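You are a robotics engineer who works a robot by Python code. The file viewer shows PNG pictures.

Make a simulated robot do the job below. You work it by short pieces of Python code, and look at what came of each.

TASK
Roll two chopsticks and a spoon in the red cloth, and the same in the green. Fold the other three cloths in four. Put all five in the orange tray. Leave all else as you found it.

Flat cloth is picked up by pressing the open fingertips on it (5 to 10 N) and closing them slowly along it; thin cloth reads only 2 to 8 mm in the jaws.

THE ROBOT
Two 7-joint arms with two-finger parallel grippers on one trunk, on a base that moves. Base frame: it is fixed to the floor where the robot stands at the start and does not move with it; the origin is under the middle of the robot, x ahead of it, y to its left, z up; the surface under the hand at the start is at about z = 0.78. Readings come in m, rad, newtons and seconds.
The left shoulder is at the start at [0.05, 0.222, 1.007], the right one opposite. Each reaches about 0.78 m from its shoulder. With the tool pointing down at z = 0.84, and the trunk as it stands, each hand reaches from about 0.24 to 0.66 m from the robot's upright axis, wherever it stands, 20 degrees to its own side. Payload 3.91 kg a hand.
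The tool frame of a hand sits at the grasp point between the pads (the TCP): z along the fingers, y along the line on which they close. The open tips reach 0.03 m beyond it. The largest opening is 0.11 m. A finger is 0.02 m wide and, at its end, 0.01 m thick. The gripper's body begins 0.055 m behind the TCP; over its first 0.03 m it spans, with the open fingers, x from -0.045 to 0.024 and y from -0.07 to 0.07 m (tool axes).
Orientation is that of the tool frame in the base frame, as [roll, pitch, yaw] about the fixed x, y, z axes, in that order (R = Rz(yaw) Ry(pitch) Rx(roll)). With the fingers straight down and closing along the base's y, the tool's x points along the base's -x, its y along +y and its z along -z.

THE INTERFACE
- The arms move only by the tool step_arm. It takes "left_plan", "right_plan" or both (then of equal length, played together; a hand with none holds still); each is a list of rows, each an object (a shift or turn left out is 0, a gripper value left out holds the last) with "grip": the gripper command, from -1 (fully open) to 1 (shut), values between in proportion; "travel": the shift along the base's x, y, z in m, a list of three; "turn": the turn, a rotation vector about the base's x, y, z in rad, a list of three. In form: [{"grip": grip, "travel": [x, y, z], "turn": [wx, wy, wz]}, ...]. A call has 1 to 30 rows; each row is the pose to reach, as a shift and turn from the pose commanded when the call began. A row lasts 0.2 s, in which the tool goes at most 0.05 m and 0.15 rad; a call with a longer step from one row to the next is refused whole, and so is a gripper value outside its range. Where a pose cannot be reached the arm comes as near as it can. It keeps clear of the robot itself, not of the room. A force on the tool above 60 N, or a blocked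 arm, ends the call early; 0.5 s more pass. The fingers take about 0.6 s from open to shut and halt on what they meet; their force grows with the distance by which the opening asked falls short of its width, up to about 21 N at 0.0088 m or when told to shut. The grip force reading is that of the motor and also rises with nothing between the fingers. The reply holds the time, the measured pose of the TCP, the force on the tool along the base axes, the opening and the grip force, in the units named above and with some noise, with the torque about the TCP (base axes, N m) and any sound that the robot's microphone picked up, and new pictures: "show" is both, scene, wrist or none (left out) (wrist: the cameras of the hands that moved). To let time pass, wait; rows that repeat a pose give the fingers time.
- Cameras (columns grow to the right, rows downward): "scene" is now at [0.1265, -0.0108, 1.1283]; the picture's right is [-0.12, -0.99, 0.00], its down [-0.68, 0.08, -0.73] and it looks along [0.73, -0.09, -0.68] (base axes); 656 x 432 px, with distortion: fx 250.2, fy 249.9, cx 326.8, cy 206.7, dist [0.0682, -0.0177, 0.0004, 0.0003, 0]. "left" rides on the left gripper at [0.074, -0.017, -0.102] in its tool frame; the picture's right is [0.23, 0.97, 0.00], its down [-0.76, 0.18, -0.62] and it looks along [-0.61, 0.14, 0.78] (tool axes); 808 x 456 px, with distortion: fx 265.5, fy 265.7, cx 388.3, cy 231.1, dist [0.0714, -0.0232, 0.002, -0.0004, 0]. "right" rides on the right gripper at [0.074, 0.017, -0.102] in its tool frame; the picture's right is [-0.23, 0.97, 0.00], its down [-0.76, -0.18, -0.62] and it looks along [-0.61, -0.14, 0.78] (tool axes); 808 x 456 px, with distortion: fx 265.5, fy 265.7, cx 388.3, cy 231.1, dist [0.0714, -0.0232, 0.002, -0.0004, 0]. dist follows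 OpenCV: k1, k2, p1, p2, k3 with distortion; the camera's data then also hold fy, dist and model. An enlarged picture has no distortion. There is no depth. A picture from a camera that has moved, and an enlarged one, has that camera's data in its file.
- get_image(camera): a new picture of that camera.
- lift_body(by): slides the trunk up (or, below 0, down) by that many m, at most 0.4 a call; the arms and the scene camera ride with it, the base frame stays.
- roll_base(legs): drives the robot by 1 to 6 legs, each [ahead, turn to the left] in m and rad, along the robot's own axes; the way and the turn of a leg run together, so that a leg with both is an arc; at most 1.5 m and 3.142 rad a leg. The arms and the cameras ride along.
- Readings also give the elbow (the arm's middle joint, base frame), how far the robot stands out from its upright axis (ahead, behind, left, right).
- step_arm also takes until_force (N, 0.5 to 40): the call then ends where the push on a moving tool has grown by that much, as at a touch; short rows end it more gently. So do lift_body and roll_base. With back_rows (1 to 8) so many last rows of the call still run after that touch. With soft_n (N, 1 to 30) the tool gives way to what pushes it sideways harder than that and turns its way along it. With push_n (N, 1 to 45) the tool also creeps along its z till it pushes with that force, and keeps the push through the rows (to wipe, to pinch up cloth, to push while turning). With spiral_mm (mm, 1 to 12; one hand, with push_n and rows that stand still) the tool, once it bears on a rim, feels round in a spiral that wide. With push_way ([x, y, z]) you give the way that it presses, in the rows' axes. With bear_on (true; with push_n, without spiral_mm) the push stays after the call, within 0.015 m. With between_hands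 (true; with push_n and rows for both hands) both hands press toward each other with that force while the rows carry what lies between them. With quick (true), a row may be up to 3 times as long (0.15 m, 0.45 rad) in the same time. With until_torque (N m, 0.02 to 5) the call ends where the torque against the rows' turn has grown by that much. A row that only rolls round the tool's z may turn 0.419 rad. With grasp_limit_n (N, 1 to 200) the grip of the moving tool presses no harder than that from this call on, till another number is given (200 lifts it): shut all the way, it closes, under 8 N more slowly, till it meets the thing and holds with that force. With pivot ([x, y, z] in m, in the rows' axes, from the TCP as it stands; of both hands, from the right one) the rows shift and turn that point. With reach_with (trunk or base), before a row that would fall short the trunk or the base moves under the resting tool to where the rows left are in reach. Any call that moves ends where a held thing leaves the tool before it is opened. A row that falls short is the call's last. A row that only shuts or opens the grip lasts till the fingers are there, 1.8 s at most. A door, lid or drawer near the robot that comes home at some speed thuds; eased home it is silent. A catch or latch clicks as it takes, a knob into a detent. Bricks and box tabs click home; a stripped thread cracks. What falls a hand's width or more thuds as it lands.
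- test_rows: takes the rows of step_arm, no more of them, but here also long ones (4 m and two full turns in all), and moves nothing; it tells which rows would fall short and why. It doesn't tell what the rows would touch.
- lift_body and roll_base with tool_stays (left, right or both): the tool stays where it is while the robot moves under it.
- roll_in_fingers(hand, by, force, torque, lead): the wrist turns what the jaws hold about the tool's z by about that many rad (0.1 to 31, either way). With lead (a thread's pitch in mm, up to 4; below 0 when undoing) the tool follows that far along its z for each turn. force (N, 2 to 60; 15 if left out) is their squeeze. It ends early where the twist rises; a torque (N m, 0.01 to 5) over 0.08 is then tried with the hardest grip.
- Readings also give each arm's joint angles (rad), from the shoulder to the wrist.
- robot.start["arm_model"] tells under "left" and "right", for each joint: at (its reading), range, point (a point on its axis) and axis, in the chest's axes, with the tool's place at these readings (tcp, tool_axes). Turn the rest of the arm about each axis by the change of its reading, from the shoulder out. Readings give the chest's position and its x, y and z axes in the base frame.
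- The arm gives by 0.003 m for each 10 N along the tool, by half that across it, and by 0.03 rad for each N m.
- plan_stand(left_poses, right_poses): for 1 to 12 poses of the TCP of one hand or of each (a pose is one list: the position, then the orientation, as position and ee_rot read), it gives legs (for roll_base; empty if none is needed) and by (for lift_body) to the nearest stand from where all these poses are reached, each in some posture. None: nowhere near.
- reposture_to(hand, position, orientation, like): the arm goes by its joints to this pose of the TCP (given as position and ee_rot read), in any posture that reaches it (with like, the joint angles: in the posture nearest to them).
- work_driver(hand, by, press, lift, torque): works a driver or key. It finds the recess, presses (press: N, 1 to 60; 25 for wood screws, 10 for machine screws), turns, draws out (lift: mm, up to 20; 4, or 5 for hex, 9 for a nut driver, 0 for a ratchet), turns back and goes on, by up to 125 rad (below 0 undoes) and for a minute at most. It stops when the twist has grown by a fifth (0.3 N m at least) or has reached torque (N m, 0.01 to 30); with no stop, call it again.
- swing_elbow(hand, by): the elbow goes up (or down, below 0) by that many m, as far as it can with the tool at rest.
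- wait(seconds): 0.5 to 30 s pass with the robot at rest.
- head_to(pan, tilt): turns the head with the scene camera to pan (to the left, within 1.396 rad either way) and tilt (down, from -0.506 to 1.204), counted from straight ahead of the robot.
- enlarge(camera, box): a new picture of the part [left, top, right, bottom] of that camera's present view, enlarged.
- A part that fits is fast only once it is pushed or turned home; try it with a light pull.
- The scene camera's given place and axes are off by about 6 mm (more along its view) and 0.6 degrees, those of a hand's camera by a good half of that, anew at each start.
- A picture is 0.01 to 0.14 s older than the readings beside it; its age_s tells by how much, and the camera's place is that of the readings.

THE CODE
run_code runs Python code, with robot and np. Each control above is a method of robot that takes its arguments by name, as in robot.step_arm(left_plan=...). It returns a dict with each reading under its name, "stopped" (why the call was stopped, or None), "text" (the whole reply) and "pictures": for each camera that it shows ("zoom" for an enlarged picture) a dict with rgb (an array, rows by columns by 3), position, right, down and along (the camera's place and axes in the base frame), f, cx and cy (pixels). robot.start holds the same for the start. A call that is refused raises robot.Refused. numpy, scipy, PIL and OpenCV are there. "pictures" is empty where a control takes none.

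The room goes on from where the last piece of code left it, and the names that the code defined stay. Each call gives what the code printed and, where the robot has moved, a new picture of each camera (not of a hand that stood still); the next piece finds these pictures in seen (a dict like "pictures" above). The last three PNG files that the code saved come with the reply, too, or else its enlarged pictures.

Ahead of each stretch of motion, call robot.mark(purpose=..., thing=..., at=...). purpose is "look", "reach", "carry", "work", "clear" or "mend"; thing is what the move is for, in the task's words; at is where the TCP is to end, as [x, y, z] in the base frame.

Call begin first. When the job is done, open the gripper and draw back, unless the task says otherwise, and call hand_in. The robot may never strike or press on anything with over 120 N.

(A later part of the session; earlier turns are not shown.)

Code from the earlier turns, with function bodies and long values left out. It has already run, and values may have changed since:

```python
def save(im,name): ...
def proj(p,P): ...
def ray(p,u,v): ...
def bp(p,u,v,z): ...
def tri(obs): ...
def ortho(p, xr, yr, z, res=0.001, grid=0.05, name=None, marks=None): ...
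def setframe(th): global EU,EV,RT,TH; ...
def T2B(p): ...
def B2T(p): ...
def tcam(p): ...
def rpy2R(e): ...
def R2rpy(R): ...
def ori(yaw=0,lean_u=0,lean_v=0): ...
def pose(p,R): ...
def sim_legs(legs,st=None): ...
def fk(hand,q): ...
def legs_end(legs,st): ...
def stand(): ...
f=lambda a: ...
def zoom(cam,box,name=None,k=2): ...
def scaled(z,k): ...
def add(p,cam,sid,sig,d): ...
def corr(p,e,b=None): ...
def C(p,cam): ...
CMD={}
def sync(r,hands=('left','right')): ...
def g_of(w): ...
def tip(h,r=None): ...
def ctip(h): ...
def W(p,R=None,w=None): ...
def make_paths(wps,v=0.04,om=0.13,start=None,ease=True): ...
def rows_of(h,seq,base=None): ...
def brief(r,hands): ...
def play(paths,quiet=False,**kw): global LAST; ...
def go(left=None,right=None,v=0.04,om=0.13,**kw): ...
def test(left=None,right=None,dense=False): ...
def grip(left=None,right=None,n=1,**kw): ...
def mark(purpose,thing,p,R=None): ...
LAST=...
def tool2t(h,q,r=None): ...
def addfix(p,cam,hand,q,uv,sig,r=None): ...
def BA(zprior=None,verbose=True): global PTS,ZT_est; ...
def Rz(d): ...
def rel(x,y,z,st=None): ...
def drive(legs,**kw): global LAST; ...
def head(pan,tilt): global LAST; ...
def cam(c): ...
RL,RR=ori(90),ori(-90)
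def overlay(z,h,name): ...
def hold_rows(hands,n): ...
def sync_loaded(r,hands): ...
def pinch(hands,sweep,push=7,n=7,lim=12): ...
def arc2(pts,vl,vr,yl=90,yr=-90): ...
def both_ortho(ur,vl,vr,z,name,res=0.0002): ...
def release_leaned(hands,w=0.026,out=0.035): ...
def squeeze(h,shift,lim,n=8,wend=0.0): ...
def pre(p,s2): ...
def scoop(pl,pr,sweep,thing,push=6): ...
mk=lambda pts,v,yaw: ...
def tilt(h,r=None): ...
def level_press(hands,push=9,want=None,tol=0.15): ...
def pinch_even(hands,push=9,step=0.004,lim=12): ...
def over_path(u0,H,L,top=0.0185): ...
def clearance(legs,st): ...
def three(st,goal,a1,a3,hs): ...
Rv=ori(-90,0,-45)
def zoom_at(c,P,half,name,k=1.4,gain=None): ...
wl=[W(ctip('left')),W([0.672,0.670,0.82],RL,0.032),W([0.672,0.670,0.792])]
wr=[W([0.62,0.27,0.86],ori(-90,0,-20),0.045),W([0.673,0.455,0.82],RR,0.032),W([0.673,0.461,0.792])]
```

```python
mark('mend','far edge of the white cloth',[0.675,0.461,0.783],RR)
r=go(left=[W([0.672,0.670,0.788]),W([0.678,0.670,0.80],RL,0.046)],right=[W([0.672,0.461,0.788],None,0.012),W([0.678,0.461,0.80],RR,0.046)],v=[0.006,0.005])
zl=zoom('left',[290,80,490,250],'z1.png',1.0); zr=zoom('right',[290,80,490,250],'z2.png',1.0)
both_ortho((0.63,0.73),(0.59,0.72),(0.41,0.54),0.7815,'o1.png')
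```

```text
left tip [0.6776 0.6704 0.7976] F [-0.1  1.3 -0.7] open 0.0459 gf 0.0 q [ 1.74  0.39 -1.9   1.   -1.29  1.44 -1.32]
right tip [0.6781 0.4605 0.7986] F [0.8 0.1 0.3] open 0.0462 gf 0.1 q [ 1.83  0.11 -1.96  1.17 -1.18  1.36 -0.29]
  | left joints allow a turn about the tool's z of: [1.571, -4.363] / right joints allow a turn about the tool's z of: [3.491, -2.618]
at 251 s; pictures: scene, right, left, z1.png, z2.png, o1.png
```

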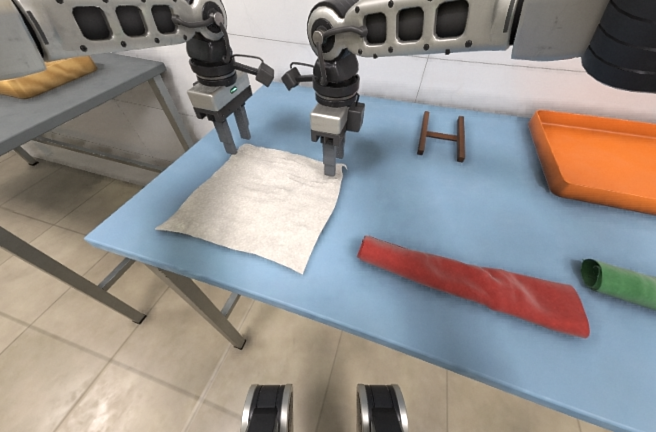

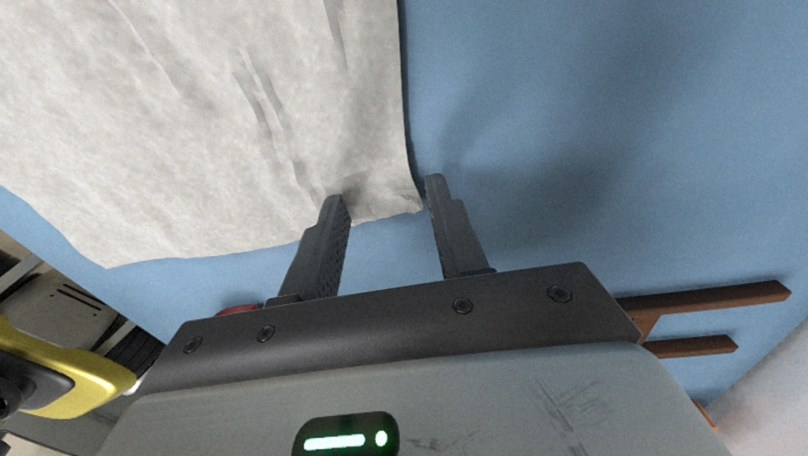

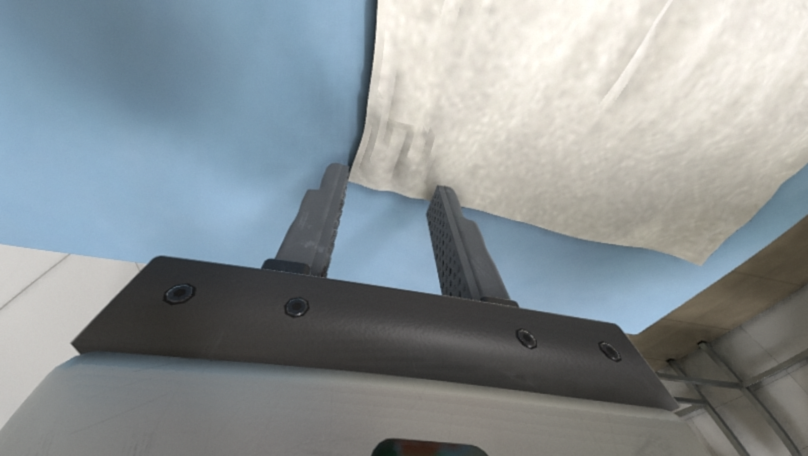

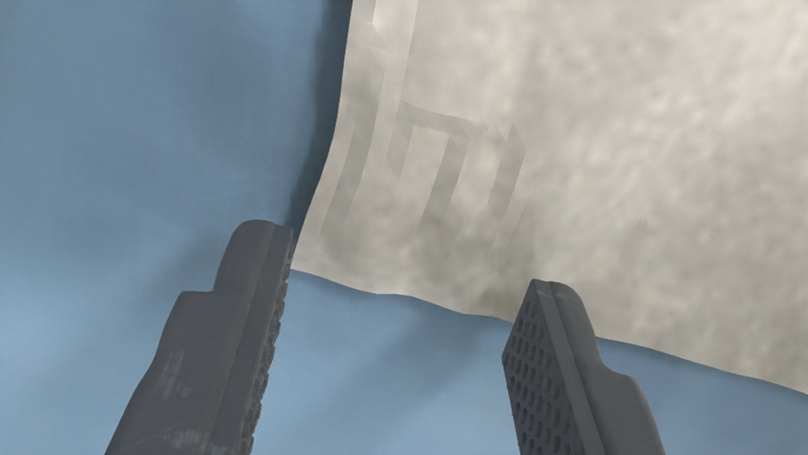

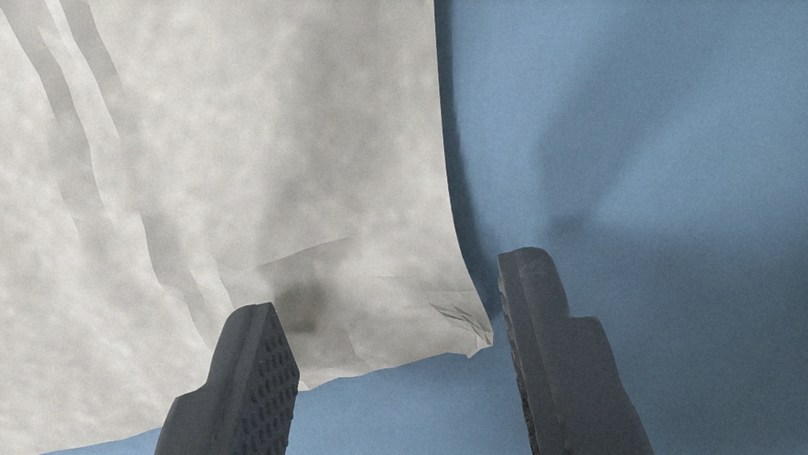

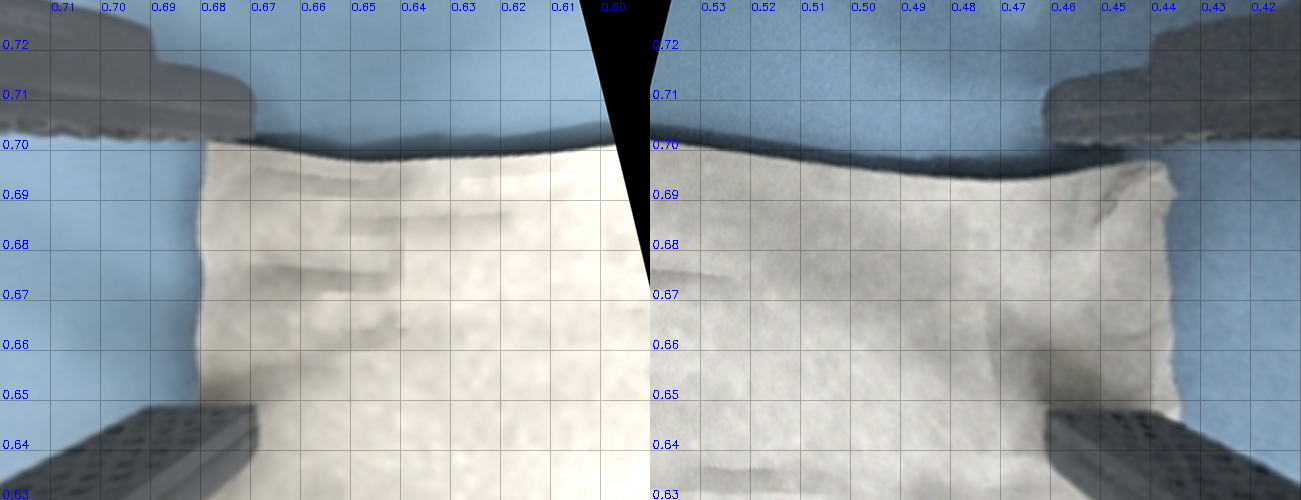

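```python
r=go(left=[W([0.6815,0.664,0.790],ori(90,-0.7)),W([0.6815,0.664,0.7818])],right=[W([0.678,0.456,0.790],ori(-90,-0.7)),W([0.678,0.456,0.7818])],v=0.008,quiet=True)
r=play(hold_rows(['left','right'],4),push_n=6); sync_loaded(r,['left','right']); print(tilt('left'),tilt('right'))
def sweep_to(hands,sweep,w1,push=6,step=0.004,lim=20):
    paths={}; n=max(2,int(round((LAST[hands[0]+'_opening']-w1)/step)))
    for h in hands:
        w0=LAST[h+'_opening']; seq=[]
        for w in list(np.linspace(w0,w1,n+1)[1:])+[w1]*(2 if w1==0 else 1):
            seq.append((CMD[h][0]+T2B(np.array(sweep,float))*(w0-max(w,0.003))/2,CMD[h][1],g_of(w)))
        paths[h]=seq
    r=play(paths,push_n=push,grasp_limit_n=lim); sync_loaded(r,hands); return r
r=sweep_to(['left','right'],[-1,0,0],0.024)
zl=zoom('left',[290,80,490,250],'z1.png',1.0); zr=zoom('right',[290,80,490,250],'z2.png',1.0)
ze=zoom('scene',[210,120,370,210],'z3.png',1.4)
```

```text
left tip [0.6813 0.6643 0.7807] F [-0.  -0.3  6.8] open 0.0456 gf 0.1 q [ 1.71  0.35 -1.9   0.95 -1.29  1.44 -1.33]
right tip [0.6784 0.4553 0.7807] F [0.3 1.5 5.3] open 0.0462 gf 0.0 q [ 1.79  0.13 -1.97  1.18 -1.2   1.33 -0.29]
  | left joints allow a turn about the tool's z of: [1.571, -4.363] / right joints allow a turn about the tool's z of: [3.491, -2.618]
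[-1.12 -0.01] [-1.01 -0.17]
left tip [0.6707 0.6639 0.7809] F [ 0.7 -0.7  4.9] open 0.023 gf 0.0 q [ 1.72  0.4  -1.91  1.03 -1.3   1.43 -1.3 ]
right tip [0.6682 0.4558 0.7809] F [4.4 1.  5.9] open 0.0232 gf 0.2 q [ 1.8   0.14 -1.98  1.23 -1.2   1.32 -0.25]
  | left joints allow a turn about the tool's z of: [1.571, -4.363] / right joints allow a turn about the tool's z of: [3.491, -2.793]
at 255 s; pictures: scene, right, left, z1.png, z2.png, z3.png
```

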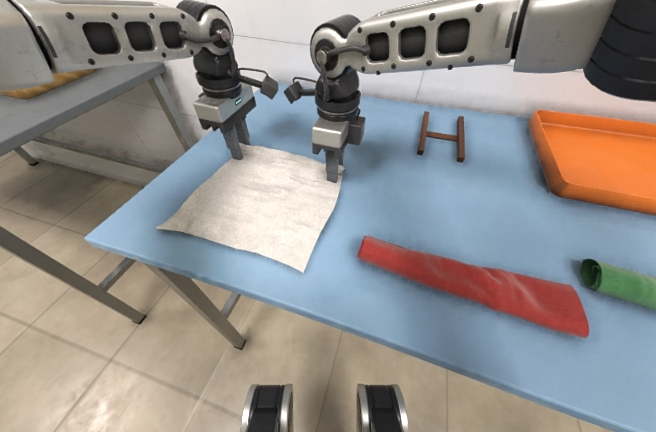

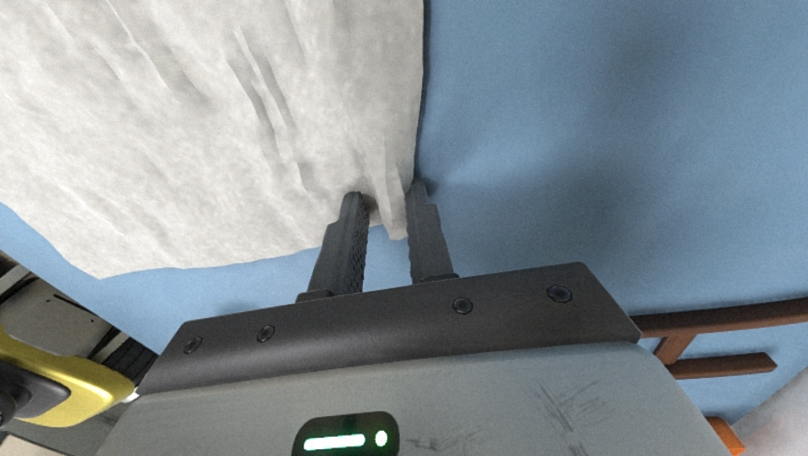

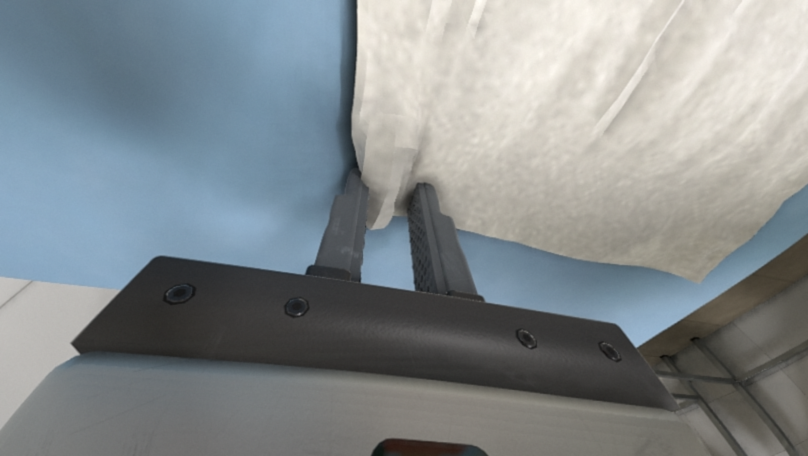

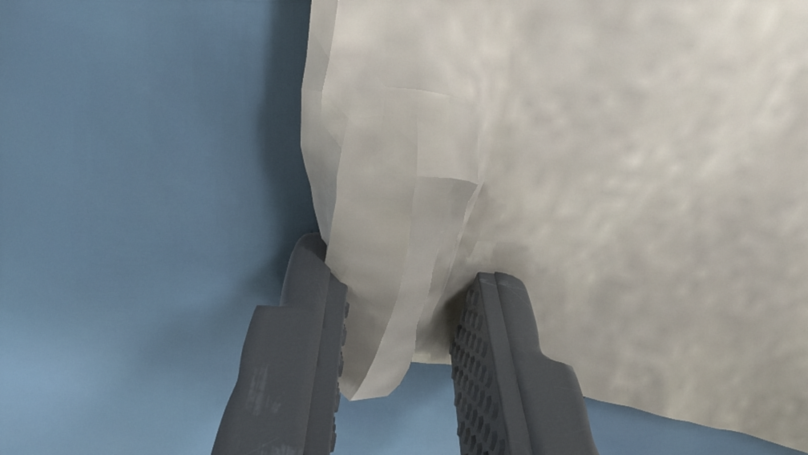

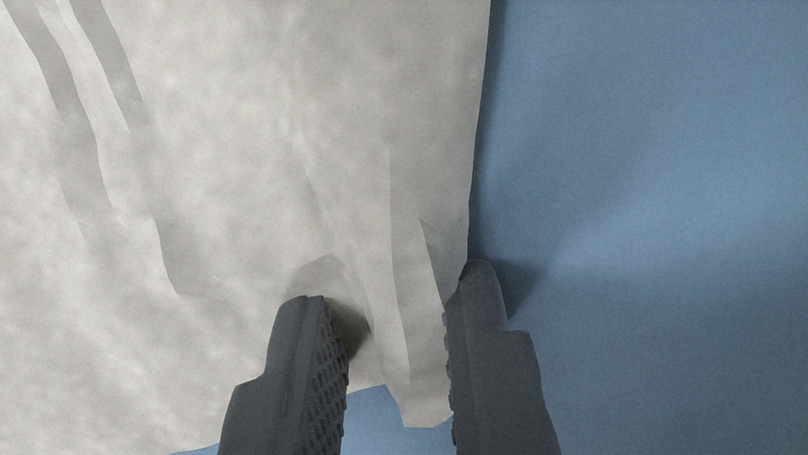

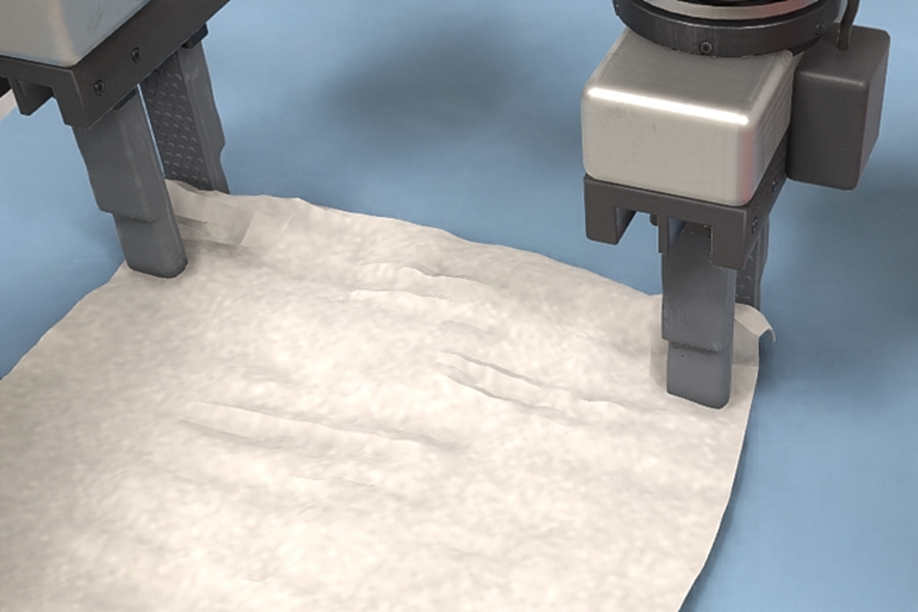

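```python
r=sweep_to(['left','right'],[-1,0,0],0.0,push=5,lim=14)
zl=zoom('left',[290,80,490,250],'z1.png',1.0); zr=zoom('right',[290,80,490,250],'z2.png',1.0)
ortho(cam('scene'),(0.40,0.74),(0.40,0.76),0.782,0.0005,0.02,'o2.png')
```

```text
left tip [0.6609 0.6642 0.781 ] F [ 1.7 -1.   4.7] open 0.0022 gf 12.8 q [ 1.73  0.44 -1.91  1.11 -1.31  1.42 -1.26]
right tip [0.6572 0.4556 0.7812] F [1.4 2.4 4. ] open 0.0022 gf 13.1 q [ 1.81  0.15 -1.97  1.28 -1.21  1.31 -0.22]
  | left joints allow a turn about the tool's z of: [1.745, -4.363] / right joints allow a turn about the tool's z of: [3.491, -2.793]
at 257 s; pictures: scene, right, left, z1.png, z2.png, o2.png
```

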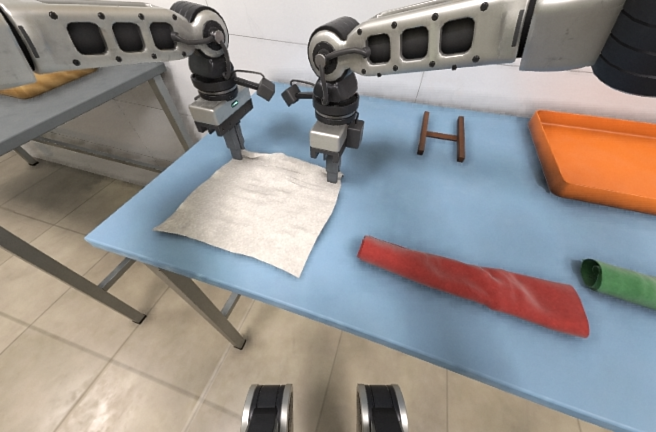

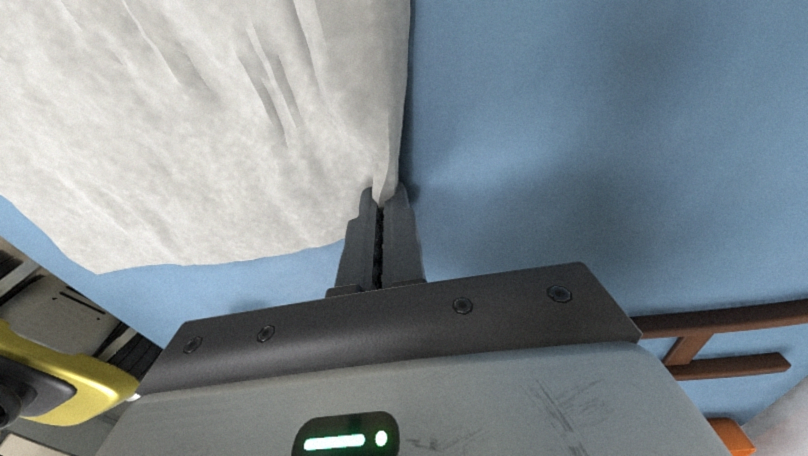

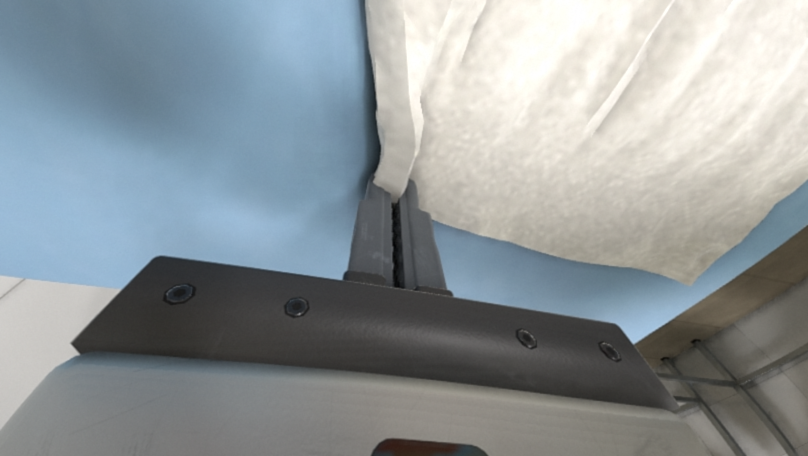

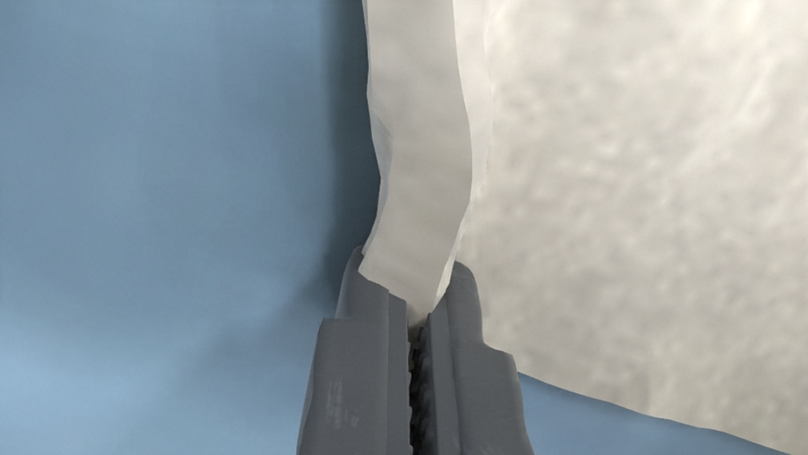

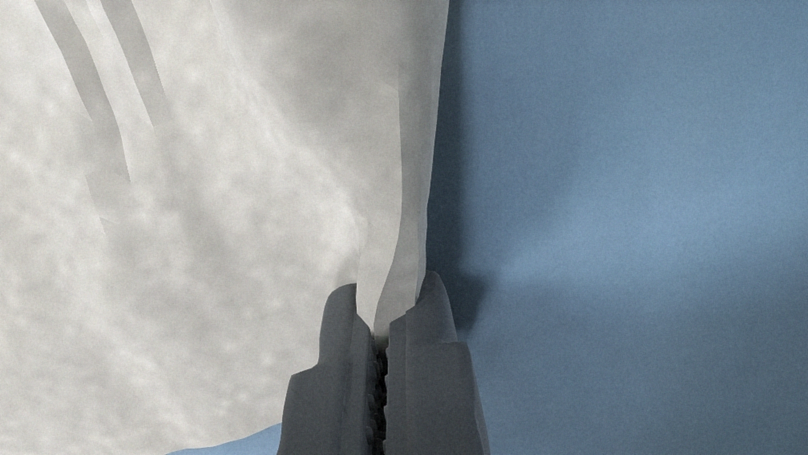

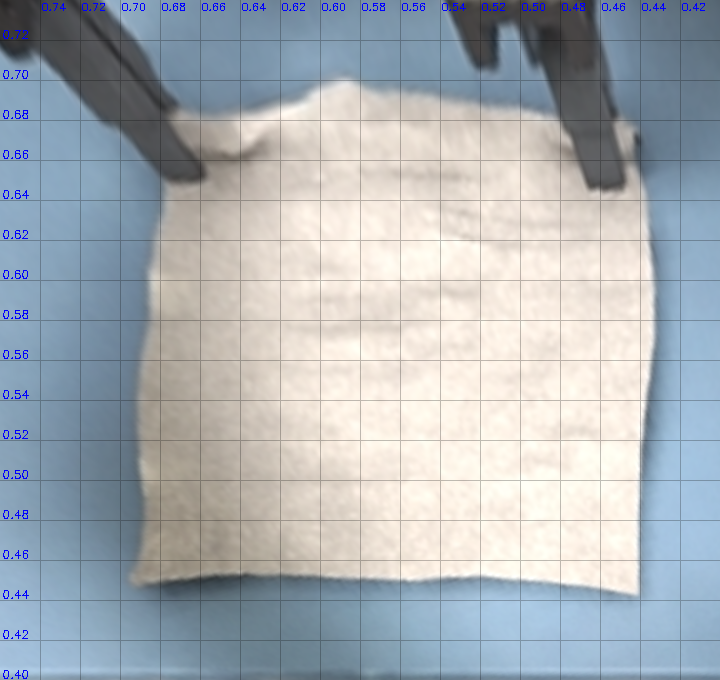

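```python
def fold_pts(p0,p1,le1,zend=0.792,le0=0,hk=0.93):
    """arc from p0 to p1 (table xy); returns (point, lean fraction)"""
    p0=np.array(p0,float);p1=np.array(p1,float);c=(p0+p1)/2;L=np.linalg.norm(p1-p0)/2;out=[]
    for a in (15,45,75,105,135,160):
        a_=np.radians(a); xy=c+(p0-c)*np.cos(a_)*0.985
        out.append((np.array([xy[0],xy[1],max(0.783+L*hk*np.sin(a_),zend)]),le0+(le1-le0)*min(1,a/140)))
    out.append((np.array([p1[0],p1[1],zend]),le1)); return out
for le in (42,36,30,24,18):
    wl=[W(p,ori(90,l)) for p,l in fold_pts([0.661,0.664],[0.489,0.674],le,0.794)]
    wr=[W(p,ori(-90,l)) for p,l in fold_pts([0.657,0.456],[0.483,0.459],le,0.794)]
    out=np.array([-np.sin(np.radians(le)),0,np.cos(np.radians(le))])*0.03
    ok=test(left=wl+[W(wl[-1][0]+out,ori(90,le-10))],right=wr+[W(wr[-1][0]+out,ori(-90,le-10))])
    if ok: break
print(le)
if ok:
    mark('work','white cloth',wr[-1][0],wr[-1][1])
    r=go(left=wl,right=wr,v=0.018,om=0.11)
    both_ortho((0.41,0.60),(0.57,0.73),(0.40,0.56),0.783,'o1.png',0.00025)
```

```text
every row is in reach
42
left tip [0.4889 0.6736 0.7925] F [-1.3 -1.6  0.3] open 0.0022 gf 12.8 q [ 1.82  1.49 -2.06  2.47 -2.32  0.88 -0.65]
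right tip [0.483  0.4591 0.7943] F [1.3 1.3 1.3] open 0.0022 gf 12.4 q [ 2.09 -0.32 -1.97  2.02 -1.73  1.5   1.06]
  | left joints allow a turn about the tool's z of: [2.269, -3.665] / right joints allow a turn about the tool's z of: [2.094, -1.92]
at 261 s; pictures: scene, right, left, o1.png
```

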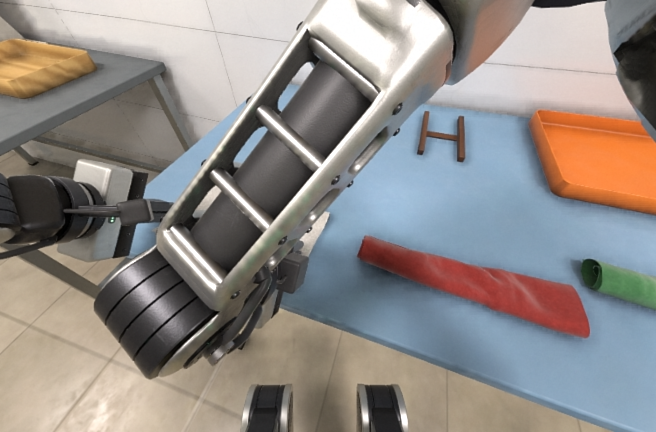

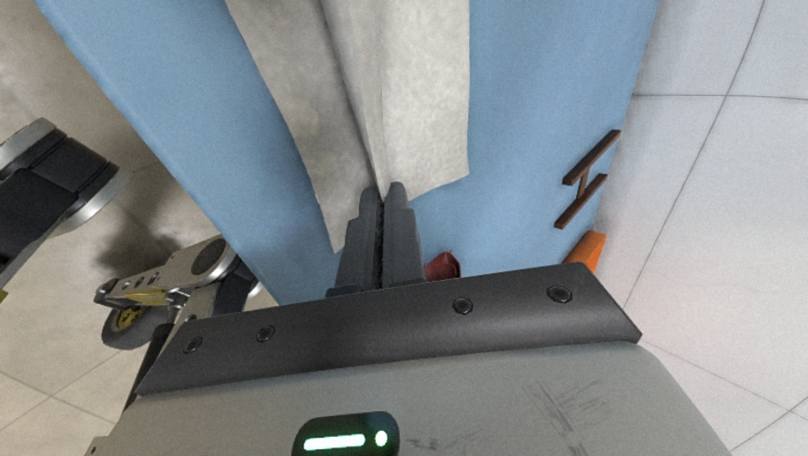

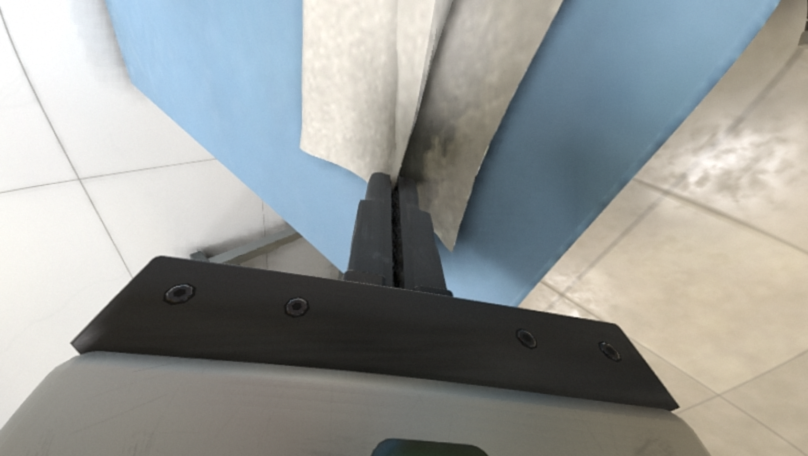

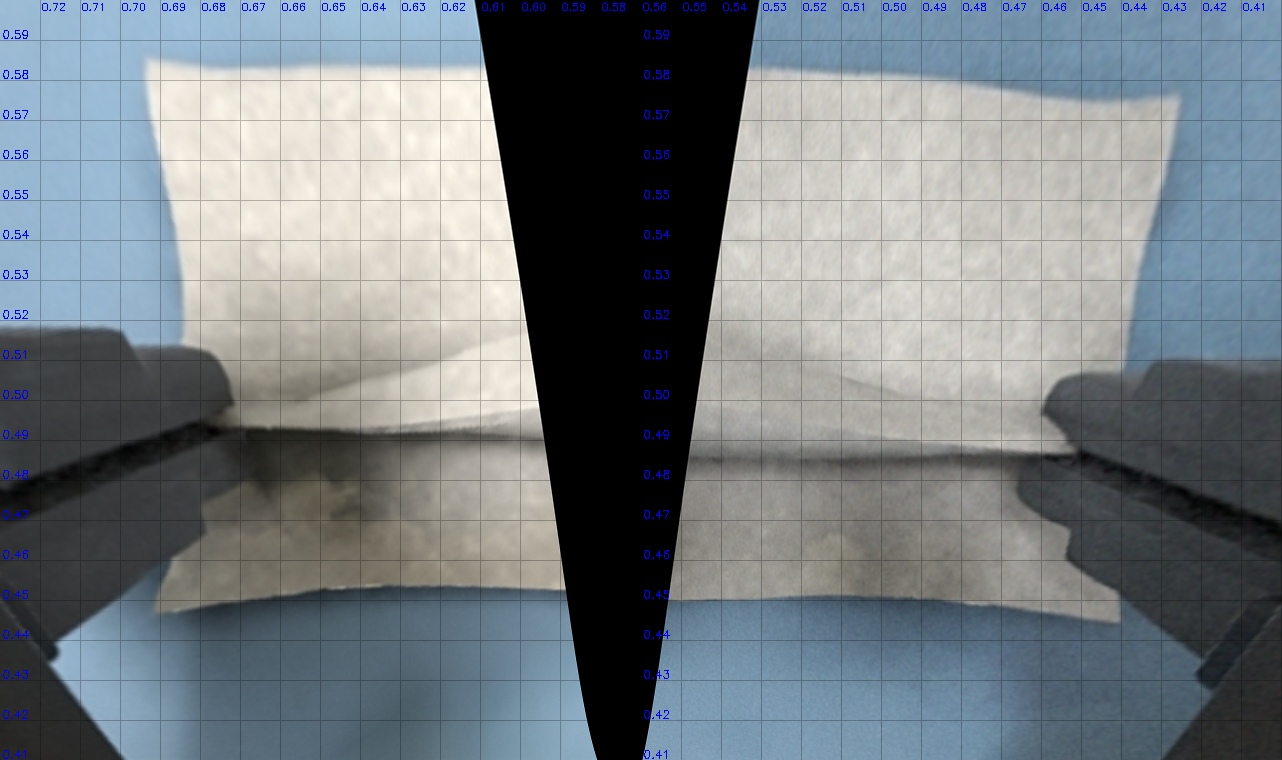

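```python
wp=release_leaned(['left','right'],w=0.026)
mark('clear','white cloth',[0.43,0.459,0.80],RR)
r=go(left=wp['left'][:1],right=wp['right'][:1],v=0.003)
zl=zoom('left',[270,40,510,260],'z1.png',1.2); zr=zoom('right',[270,40,510,260],'z2.png',1.2)
```

```text
left tip [0.4956 0.6743 0.7988] F [-2.9 -0.6 -0.8] open 0.0263 gf 0.0 q [ 1.83  1.47 -2.04  2.46 -2.29  0.89 -0.66]
right tip [0.4904 0.4592 0.8006] F [1.5 1.3 0.3] open 0.0263 gf 0.1 q [ 2.07 -0.28 -1.95  2.02 -1.74  1.53  1.03]
  | left joints allow a turn about the tool's z of: [2.443, -3.665] / right joints allow a turn about the tool's z of: [2.094, -3.665]
at 262 s; pictures: scene, right, left, z1.png, z2.png
```

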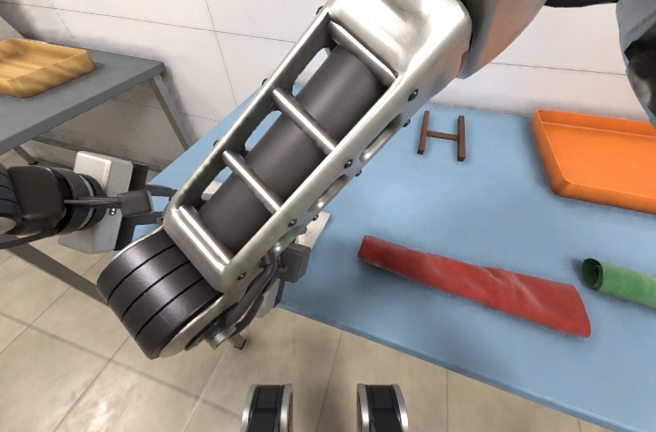

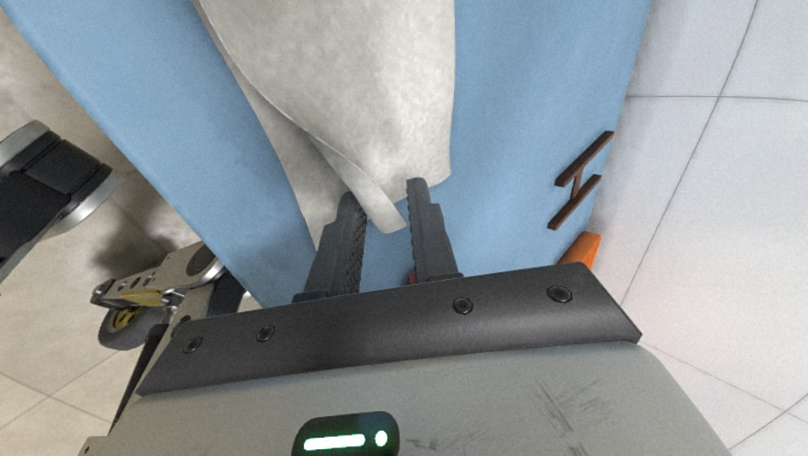

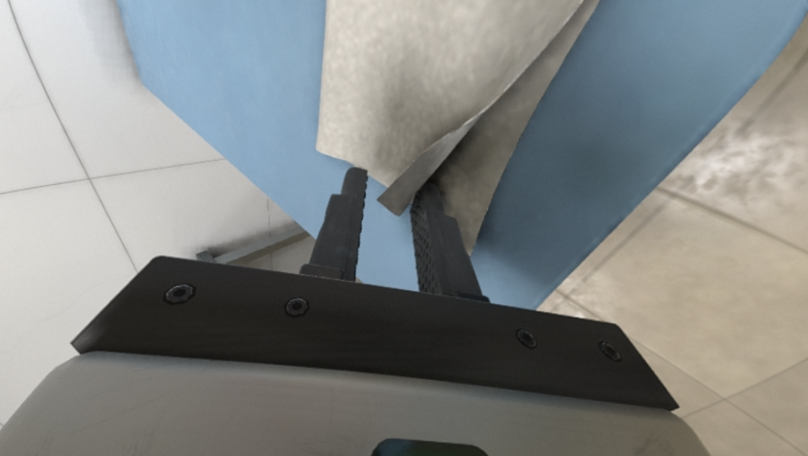

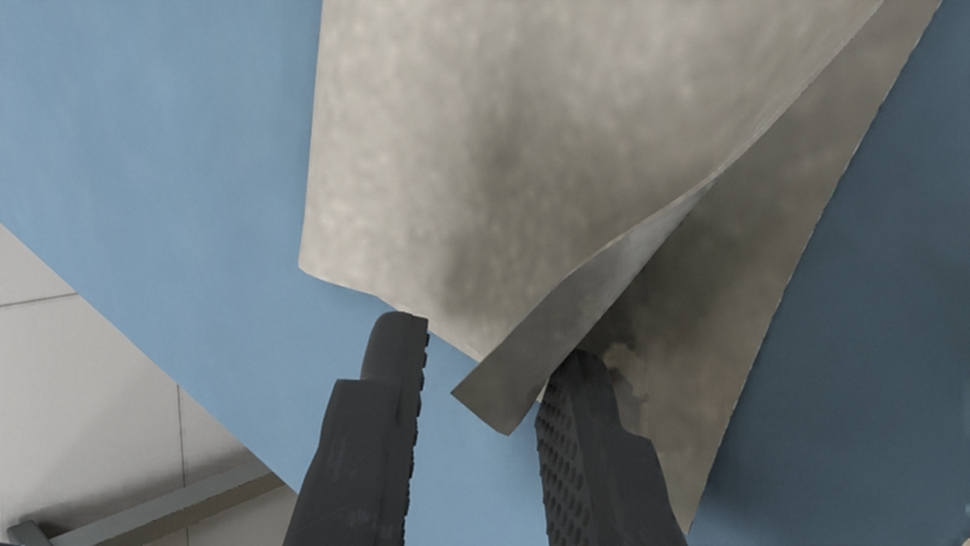

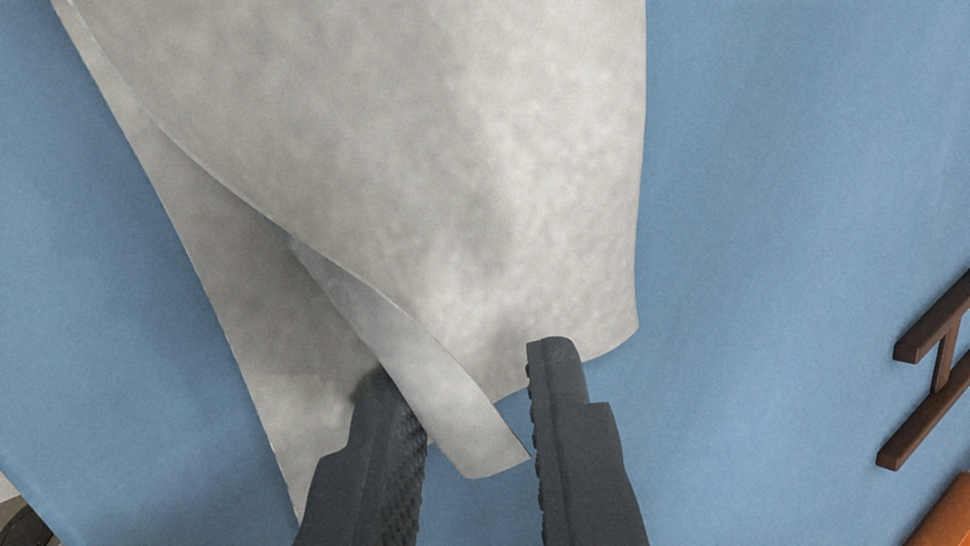

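```python
def brush(u0,v,yaw,sg=-1):
    return [W([u0+sg*0.014,v,0.797],ori(yaw,-sg*32)),W([u0+sg*0.036,v,0.7915],ori(yaw,-sg*15)),W([u0+sg*0.066,v,0.789],ori(yaw,-sg*4)),W([u0+sg*0.074,v,0.82],ori(yaw,0))]
wl,wr=brush(0.496,0.674,90),brush(0.491,0.459,-90)
l2=[W([0.47,0.70,0.85],ori(45)),W([0.513,0.675,0.83],ori(0),0.05)]; r2=[W([0.47,0.38,0.87]),W([0.56,0.24,0.88],None,0.046)]
if test(left=wl+l2,right=wr+r2):
    r=go(left=wl,right=wr,v=[0.008,0.008,0.01,0.02],om=0.11,quiet=True)
    mark('reach','left edge of the white cloth',[0.513,0.675,0.783],ori(0))
    r=go(left=l2,right=r2,v=0.035)
    ortho(cam('scene'),(0.41,0.62),(0.41,0.73),0.784,0.0003,0.01,'o2.png')
    ze=zoom('scene',[130,165,350,295],'z3.png',1.6)
```

```text
every row is in reach
left tip [0.5122 0.6751 0.8288] F [-0.4  1.2  1.4] open 0.0484 gf 0.1 q [ 1.91  0.94 -1.85  1.88 -1.38  1.51 -2.56]
right tip [0.5605 0.24   0.8796] F [1.3 0.8 0.9] open 0.0473 gf 0.2 q [ 1.93  0.96 -1.62  2.21 -1.26  1.66  0.  ]
  | left joints allow a turn about the tool's z of: [0.349, -5.585] / right joints allow a turn about the tool's z of: [3.316, -2.967]
at 269 s; pictures: scene, right, left, o2.png, z3.png
```

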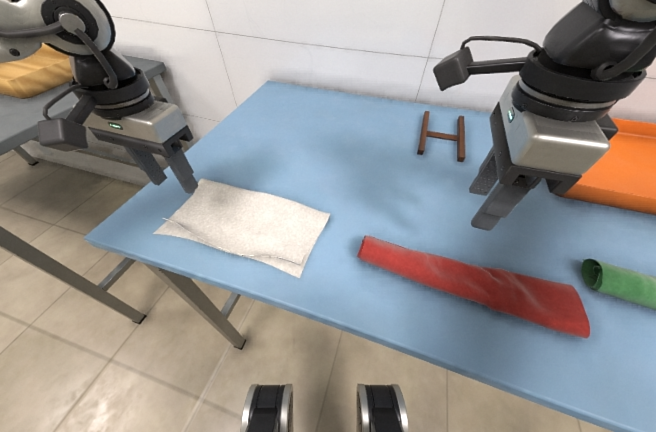

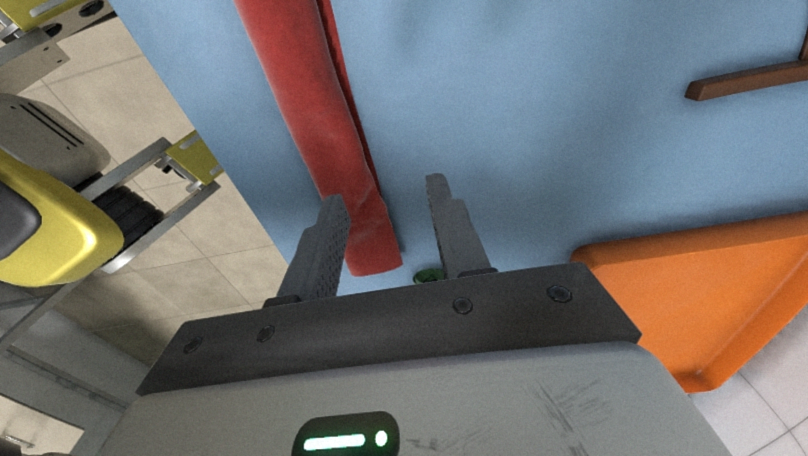

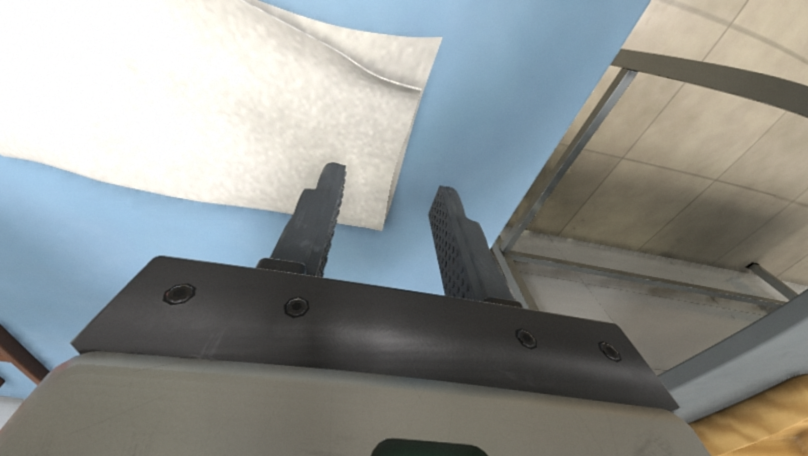

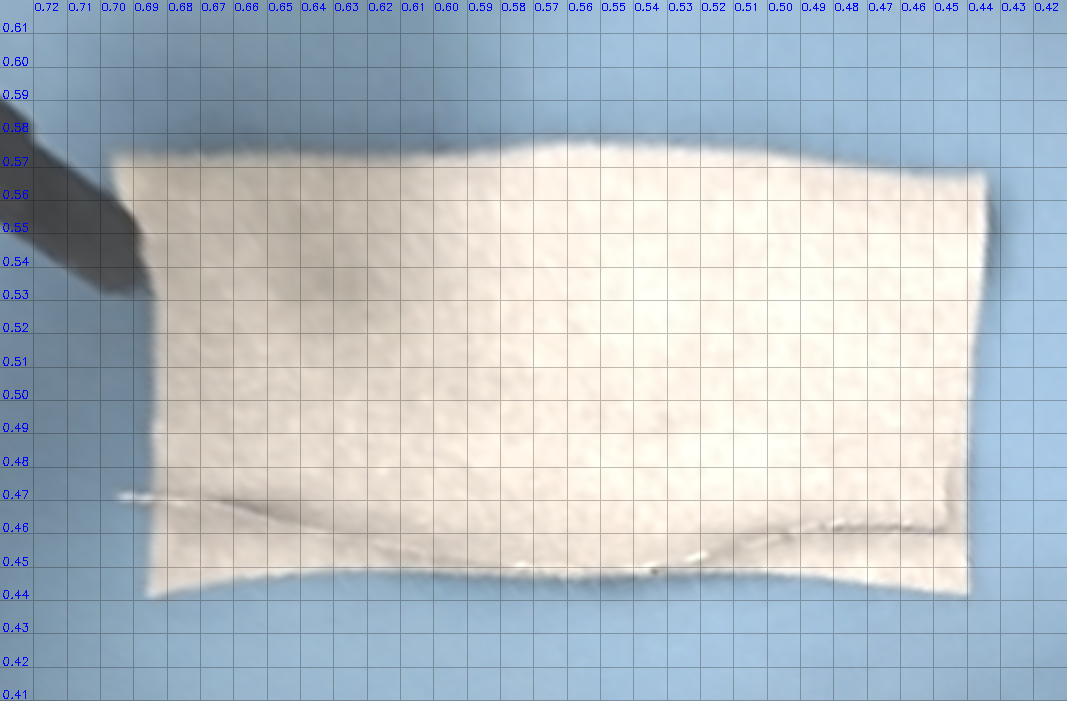

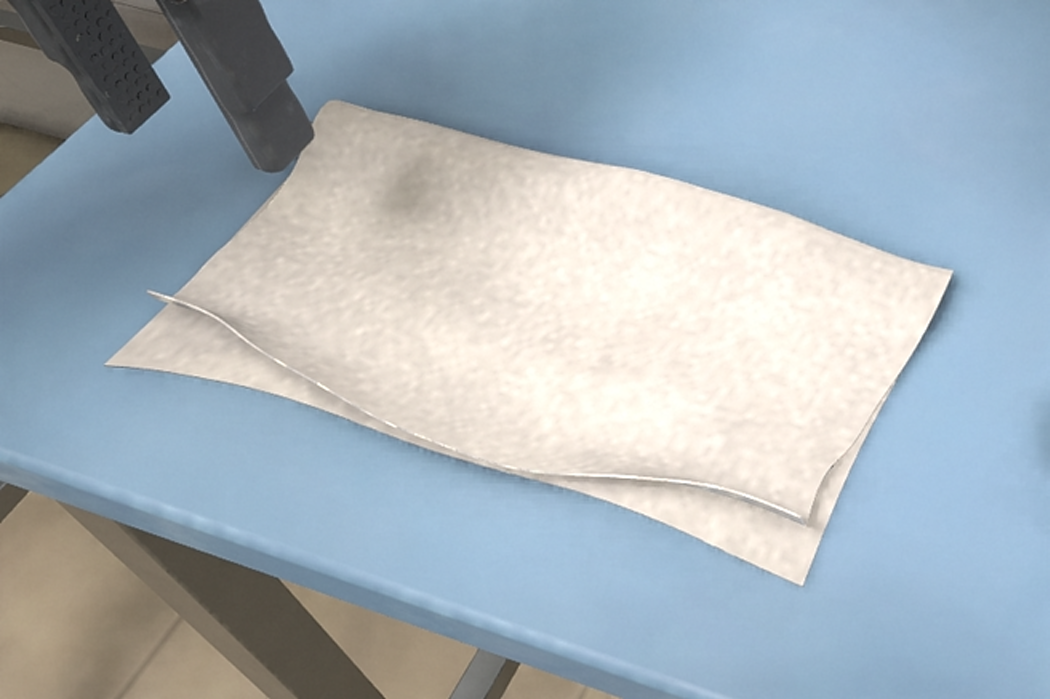

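```python
ortho(cam('left'),(0.44,0.60),(0.60,0.73),0.782,0.0002,0.01,'o1.png')
r=go(left=[W([0.511,0.666,0.795],ori(0,0,-1.9)),W([0.511,0.666,0.782])],v=[0.02,0.008],quiet=True)
mark('work','left edge of the white cloth',[0.511,0.644,0.782],ori(0))
r=play(hold_rows(['left'],4),push_n=7); sync_loaded(r,['left']); print(tilt('left'))
r=sweep_to(['left'],[0,-1,0],0.022,push=7)
zl=zoom('left',[290,80,490,250],'z1.png',1.2)
ze=zoom('scene',[130,165,260,260],'z3.png',1.4)
```

```text
left tip [0.5106 0.6652 0.7811] F [-0.9 -1.4  7.9] open 0.0507 gf 0.1 q [ 1.82  0.94 -1.91  1.9  -1.45  1.38 -2.54]
  | left joints allow a turn about the tool's z of: [0.349, -5.585]
[ 0.12 -1.81]
left tip [0.5115 0.6524 0.781 ] F [-0.3  1.7  6.6] open 0.0216 gf 0.0 q [ 1.82  0.92 -1.9   1.92 -1.45  1.37 -2.5 ]
  | left joints allow a turn about the tool's z of: [0.524, -5.585]
at 273 s; pictures: scene, left, o1.png, z1.png, z3.png
```

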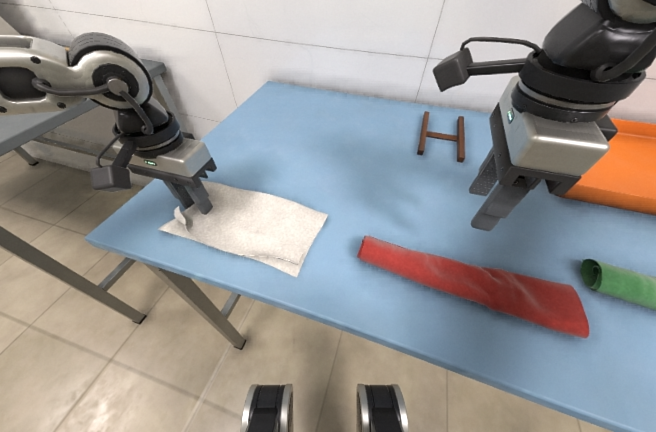

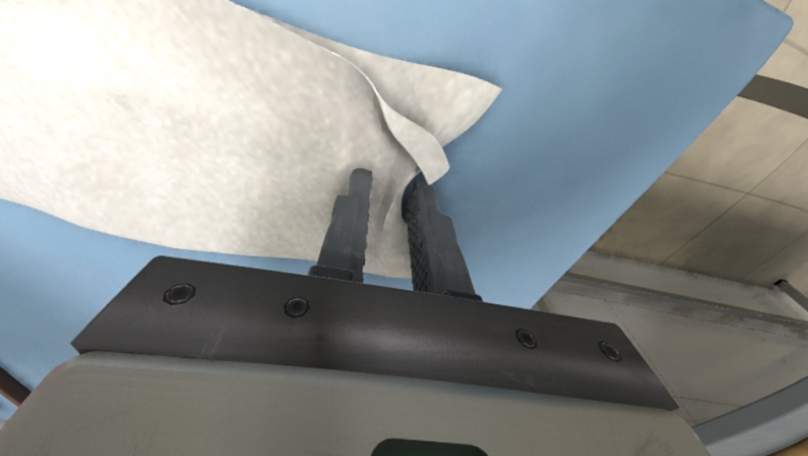

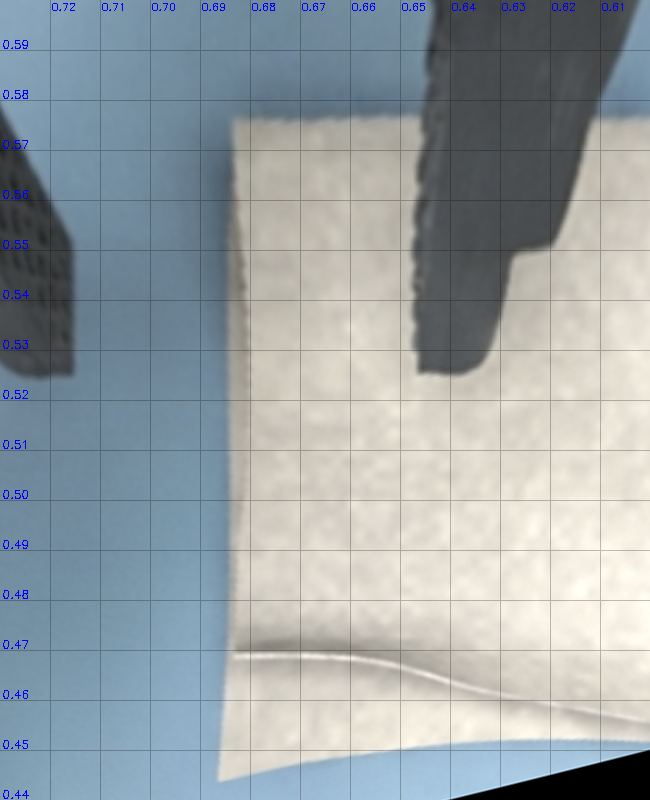

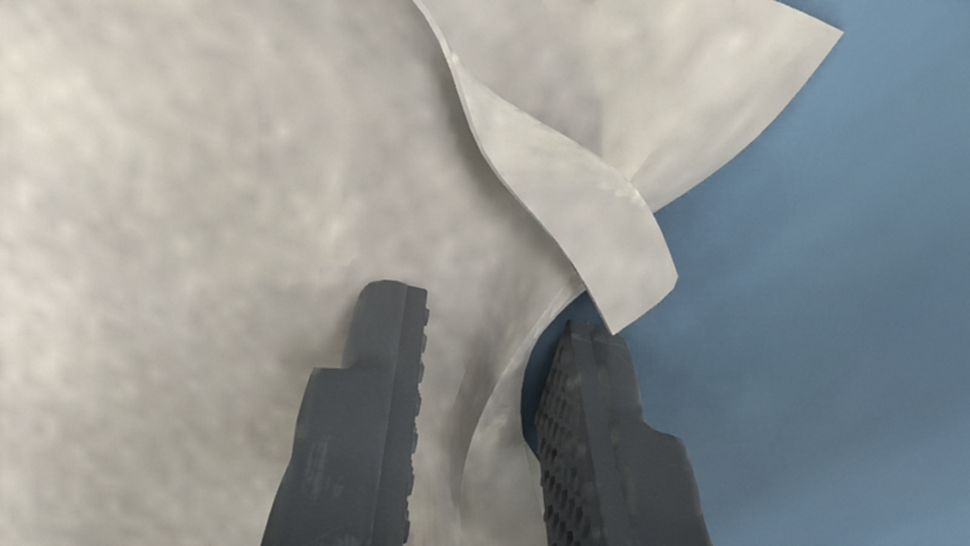

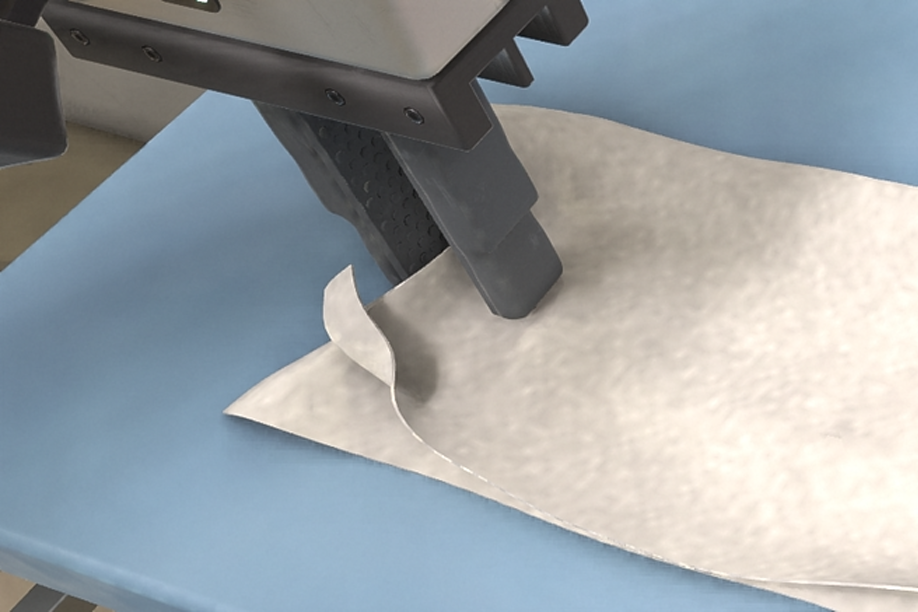

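```python
r=sweep_to(['left'],[0,-1,0],0.0,push=6,lim=14)
zl=zoom('left',[270,60,530,260],'z1.png',1.4)
ze=zoom('scene',[130,165,260,260],'z3.png',1.2)
ortho(cam('scene'),(0.41,0.62),(0.41,0.73),0.782,0.0004,0.01,'o2.png')
```

```text
left tip [0.5109 0.6432 0.7813] F [0.7 1.9 6.2] open 0.0045 gf 13.2 q [ 1.82  0.9  -1.9   1.93 -1.45  1.37 -2.47]
  | left joints allow a turn about the tool's z of: [0.524, -5.411]
at 275 s; pictures: scene, left, z1.png, z3.png, o2.png
```

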